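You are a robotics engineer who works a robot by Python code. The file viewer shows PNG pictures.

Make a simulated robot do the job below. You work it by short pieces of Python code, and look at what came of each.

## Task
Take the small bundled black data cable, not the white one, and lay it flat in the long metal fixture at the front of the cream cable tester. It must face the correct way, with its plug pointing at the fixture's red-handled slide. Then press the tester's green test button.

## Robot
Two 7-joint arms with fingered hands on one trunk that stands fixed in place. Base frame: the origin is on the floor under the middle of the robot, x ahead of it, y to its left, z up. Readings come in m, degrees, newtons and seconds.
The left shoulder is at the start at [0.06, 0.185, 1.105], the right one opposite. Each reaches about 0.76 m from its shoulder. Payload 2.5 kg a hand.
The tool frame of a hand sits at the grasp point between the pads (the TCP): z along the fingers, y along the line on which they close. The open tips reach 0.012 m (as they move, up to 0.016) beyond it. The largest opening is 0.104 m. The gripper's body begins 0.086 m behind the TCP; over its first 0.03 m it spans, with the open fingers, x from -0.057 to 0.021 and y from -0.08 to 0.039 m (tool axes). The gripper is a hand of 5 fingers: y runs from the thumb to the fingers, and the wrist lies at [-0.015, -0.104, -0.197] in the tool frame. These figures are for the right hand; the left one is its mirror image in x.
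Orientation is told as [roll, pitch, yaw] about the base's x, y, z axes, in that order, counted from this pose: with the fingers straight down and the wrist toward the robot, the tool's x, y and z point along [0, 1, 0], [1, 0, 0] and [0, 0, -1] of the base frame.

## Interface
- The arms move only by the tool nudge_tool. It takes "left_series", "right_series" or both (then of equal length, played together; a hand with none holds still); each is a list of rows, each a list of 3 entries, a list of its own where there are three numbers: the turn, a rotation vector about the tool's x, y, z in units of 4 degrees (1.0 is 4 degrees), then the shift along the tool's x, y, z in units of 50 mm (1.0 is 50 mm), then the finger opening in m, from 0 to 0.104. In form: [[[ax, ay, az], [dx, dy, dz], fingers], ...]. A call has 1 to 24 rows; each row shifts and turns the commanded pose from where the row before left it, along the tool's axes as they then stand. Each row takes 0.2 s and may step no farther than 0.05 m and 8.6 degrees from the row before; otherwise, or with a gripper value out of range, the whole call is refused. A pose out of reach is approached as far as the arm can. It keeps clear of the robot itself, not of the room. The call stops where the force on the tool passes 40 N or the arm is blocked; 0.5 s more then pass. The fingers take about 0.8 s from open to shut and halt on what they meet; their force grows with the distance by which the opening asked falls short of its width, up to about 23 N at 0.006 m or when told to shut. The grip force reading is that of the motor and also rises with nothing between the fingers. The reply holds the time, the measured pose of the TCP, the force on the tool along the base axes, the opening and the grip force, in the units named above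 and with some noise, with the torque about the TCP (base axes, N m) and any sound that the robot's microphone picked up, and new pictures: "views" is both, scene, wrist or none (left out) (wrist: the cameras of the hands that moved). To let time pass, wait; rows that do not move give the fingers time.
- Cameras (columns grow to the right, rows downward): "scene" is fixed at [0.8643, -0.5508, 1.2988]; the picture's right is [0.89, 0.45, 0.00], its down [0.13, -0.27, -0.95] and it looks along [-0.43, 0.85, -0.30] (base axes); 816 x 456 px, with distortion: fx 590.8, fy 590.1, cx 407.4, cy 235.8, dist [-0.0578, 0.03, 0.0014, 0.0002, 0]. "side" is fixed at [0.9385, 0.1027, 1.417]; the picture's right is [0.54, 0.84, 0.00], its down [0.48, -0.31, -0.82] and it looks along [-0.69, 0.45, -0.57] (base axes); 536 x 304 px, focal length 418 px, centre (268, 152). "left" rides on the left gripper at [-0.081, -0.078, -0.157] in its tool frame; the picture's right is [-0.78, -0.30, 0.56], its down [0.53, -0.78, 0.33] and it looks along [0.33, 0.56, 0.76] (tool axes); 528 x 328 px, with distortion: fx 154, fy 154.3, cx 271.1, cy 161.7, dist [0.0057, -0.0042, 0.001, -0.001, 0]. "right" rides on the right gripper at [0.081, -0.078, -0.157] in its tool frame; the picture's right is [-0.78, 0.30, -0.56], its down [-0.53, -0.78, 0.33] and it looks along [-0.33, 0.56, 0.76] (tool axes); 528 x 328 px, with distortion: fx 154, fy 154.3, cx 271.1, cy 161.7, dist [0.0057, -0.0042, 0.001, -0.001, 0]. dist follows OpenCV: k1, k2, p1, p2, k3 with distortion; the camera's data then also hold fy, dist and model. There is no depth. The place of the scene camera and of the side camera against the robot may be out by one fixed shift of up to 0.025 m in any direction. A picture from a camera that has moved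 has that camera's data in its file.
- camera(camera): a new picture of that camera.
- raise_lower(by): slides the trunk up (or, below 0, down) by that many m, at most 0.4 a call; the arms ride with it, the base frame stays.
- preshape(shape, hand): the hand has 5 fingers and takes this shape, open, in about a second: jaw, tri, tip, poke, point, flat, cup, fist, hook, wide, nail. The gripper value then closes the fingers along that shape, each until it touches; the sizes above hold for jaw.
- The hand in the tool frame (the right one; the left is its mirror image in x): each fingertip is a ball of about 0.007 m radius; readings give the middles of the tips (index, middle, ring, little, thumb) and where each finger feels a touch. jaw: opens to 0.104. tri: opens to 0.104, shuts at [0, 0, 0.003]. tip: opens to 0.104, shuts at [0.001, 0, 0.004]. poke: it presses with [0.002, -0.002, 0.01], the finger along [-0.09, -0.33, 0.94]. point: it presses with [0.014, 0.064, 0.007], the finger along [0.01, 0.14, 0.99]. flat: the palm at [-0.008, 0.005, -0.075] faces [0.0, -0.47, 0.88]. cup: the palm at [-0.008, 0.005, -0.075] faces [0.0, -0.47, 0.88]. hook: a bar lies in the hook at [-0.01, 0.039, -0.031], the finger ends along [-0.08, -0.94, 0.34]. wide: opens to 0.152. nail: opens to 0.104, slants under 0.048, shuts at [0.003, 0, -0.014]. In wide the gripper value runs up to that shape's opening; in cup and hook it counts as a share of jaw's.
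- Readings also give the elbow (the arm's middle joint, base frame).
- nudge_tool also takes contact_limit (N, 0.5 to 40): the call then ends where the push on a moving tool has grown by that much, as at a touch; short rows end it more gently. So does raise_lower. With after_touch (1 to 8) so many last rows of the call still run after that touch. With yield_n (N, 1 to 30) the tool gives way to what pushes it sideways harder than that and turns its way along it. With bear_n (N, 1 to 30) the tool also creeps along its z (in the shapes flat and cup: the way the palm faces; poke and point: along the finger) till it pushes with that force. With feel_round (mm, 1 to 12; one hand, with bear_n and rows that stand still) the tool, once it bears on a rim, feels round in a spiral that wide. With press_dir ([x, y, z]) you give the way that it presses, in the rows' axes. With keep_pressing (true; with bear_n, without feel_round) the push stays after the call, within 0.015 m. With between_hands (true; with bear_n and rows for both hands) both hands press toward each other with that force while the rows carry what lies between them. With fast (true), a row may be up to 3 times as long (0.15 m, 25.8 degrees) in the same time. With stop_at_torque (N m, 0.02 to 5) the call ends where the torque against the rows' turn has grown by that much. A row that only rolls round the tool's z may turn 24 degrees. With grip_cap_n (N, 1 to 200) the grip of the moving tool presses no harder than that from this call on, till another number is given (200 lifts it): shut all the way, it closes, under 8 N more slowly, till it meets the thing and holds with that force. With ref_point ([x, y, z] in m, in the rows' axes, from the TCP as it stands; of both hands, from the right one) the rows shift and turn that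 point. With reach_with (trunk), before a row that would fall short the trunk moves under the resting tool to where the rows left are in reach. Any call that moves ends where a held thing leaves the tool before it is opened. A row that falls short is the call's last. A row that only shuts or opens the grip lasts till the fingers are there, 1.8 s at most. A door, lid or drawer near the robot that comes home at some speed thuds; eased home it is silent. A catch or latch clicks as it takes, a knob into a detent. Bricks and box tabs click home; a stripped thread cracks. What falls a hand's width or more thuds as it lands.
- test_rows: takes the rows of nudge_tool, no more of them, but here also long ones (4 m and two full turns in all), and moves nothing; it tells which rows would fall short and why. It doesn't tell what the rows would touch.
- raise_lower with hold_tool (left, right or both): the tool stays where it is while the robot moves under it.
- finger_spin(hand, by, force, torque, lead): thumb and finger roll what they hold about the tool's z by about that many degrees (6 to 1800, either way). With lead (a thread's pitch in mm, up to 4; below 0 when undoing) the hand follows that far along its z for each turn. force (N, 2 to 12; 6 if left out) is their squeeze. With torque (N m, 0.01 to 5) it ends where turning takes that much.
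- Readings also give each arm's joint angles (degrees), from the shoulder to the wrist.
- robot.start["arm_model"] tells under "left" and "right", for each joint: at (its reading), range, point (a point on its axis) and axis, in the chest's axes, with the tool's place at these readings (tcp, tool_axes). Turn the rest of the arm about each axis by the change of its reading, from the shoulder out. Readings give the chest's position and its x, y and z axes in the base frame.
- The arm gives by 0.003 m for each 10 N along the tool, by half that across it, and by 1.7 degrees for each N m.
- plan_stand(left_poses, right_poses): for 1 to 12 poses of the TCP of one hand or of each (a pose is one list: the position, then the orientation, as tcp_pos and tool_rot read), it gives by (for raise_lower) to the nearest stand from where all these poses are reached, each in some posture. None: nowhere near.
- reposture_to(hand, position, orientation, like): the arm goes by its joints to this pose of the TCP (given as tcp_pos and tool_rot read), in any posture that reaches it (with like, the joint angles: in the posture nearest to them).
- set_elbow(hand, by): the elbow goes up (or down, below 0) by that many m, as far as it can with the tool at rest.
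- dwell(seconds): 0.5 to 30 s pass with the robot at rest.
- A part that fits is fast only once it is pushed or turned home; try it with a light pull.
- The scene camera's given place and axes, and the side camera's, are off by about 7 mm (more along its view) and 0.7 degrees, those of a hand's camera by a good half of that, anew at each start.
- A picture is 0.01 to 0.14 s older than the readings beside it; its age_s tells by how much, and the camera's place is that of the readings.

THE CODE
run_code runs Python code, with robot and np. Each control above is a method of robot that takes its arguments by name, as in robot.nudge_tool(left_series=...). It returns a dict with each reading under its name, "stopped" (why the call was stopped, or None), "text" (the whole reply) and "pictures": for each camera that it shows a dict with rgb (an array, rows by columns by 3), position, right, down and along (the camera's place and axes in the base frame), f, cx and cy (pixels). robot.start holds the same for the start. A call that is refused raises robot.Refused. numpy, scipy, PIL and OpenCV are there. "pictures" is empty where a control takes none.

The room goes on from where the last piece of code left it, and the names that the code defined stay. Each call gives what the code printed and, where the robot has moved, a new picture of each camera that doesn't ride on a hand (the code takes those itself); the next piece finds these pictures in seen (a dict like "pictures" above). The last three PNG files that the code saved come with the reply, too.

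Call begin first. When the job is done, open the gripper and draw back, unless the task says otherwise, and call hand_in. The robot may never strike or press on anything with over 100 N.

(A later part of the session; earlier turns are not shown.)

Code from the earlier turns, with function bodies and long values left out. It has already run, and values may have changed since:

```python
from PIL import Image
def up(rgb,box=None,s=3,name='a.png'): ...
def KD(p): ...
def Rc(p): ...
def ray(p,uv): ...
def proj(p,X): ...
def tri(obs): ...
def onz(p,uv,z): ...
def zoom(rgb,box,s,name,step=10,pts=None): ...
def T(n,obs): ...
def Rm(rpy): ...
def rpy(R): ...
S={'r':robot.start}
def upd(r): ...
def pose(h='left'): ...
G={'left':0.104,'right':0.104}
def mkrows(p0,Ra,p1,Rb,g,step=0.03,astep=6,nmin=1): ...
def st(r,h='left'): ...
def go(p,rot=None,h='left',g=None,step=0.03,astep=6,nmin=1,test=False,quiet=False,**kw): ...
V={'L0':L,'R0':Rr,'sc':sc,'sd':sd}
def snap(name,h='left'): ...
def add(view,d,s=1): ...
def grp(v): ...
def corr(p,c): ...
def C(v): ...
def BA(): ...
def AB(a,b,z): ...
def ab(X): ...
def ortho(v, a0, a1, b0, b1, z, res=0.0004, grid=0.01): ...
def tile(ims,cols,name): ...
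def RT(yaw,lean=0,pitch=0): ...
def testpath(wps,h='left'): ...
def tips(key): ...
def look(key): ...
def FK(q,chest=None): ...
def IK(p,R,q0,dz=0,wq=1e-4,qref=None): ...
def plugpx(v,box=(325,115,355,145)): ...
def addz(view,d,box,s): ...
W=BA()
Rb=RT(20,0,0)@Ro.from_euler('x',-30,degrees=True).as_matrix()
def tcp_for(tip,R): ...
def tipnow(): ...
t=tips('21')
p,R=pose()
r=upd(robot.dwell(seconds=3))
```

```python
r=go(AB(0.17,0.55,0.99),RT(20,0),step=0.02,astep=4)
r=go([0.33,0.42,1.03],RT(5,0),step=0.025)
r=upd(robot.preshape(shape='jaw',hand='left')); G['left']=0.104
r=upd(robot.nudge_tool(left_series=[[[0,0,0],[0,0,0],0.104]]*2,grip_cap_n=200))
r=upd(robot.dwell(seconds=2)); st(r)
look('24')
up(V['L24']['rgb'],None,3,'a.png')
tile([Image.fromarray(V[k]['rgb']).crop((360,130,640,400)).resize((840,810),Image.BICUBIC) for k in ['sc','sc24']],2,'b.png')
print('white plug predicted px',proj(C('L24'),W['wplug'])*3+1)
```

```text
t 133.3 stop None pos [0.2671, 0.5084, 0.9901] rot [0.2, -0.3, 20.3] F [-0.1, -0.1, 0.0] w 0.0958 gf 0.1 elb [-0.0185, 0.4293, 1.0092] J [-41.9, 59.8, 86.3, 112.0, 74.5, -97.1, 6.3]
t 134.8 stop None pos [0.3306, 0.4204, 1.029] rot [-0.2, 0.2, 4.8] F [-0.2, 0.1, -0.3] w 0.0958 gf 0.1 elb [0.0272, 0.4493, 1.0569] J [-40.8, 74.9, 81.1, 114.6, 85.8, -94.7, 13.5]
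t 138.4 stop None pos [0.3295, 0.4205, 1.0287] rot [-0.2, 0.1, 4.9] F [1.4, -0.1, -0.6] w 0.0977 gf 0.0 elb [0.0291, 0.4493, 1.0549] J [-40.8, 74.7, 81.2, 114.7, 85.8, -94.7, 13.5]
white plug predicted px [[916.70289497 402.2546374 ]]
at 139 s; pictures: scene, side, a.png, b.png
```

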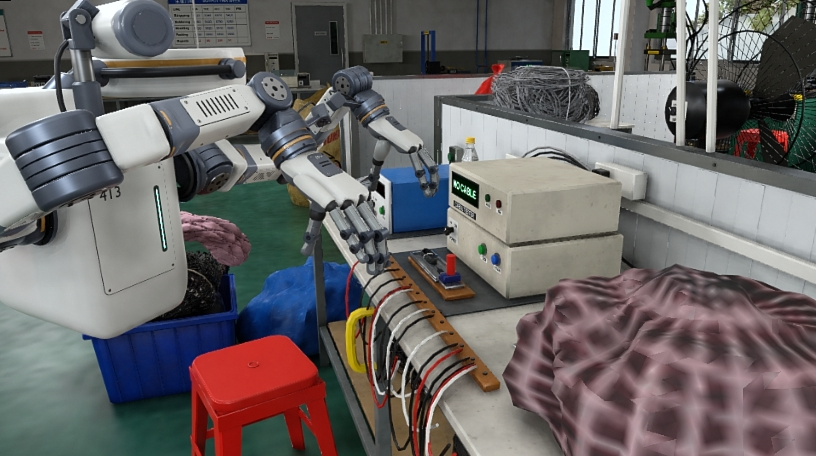

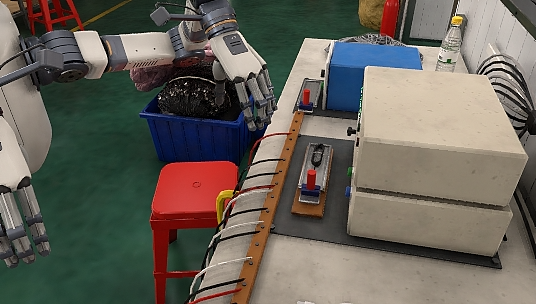

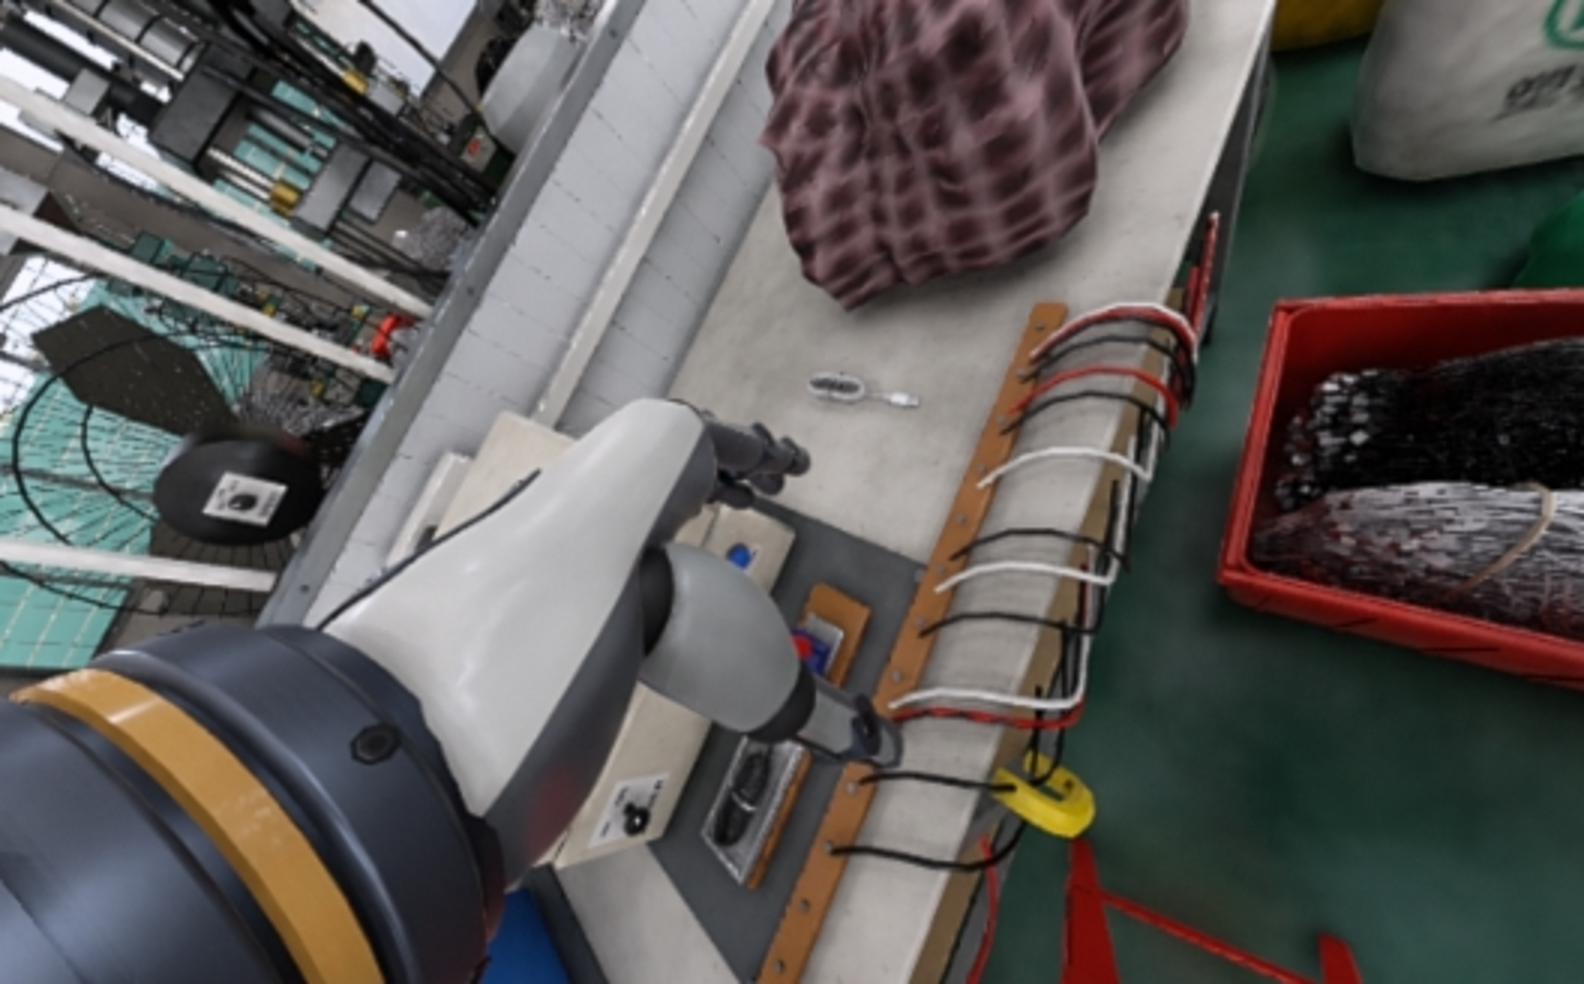

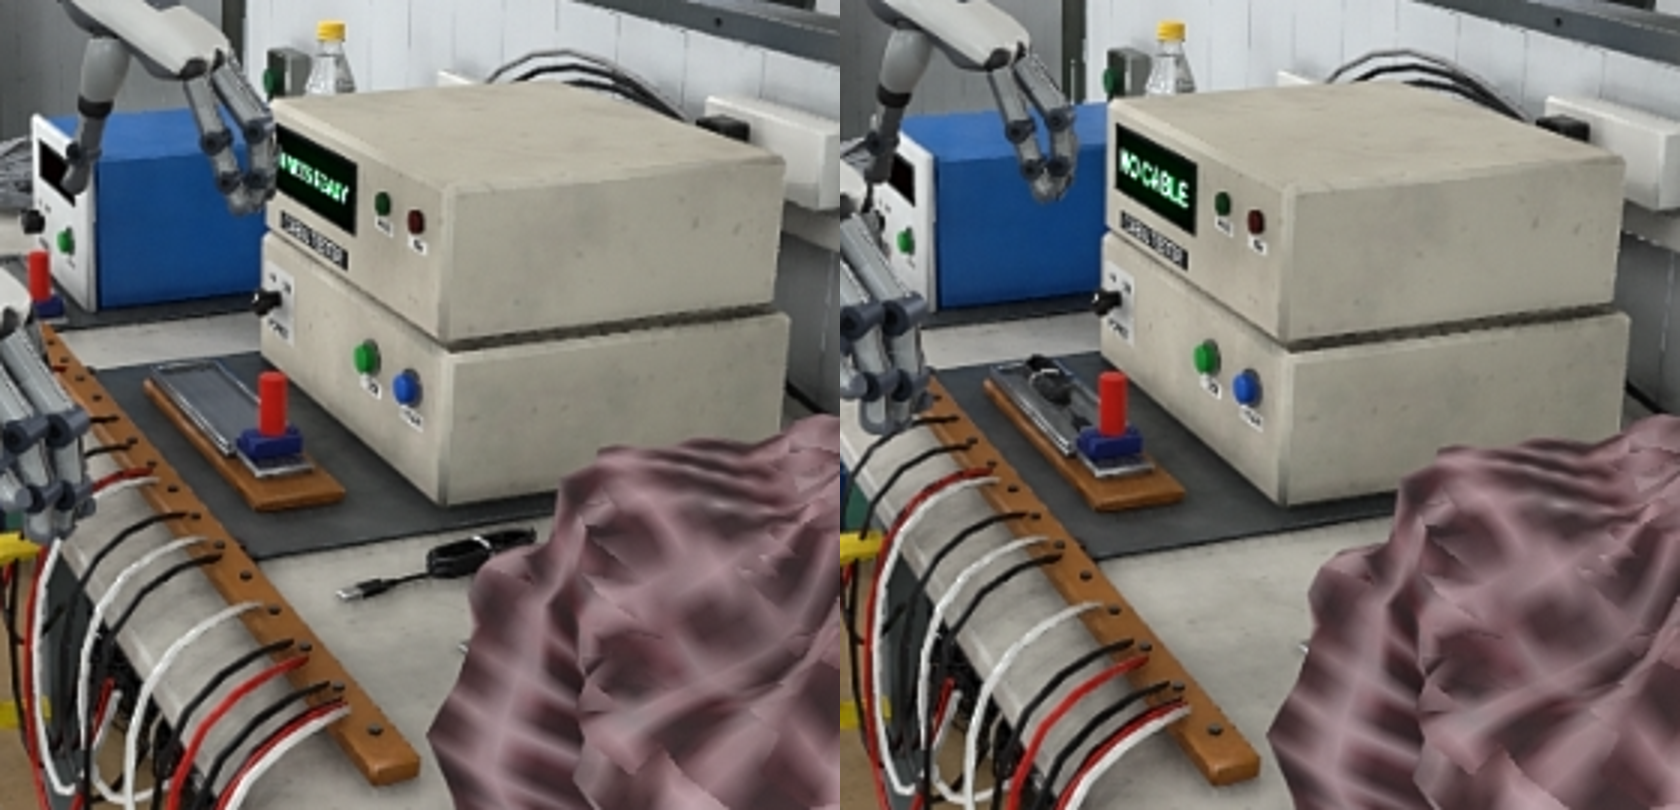

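Request:
hand_in()

```text
Handed in.
```

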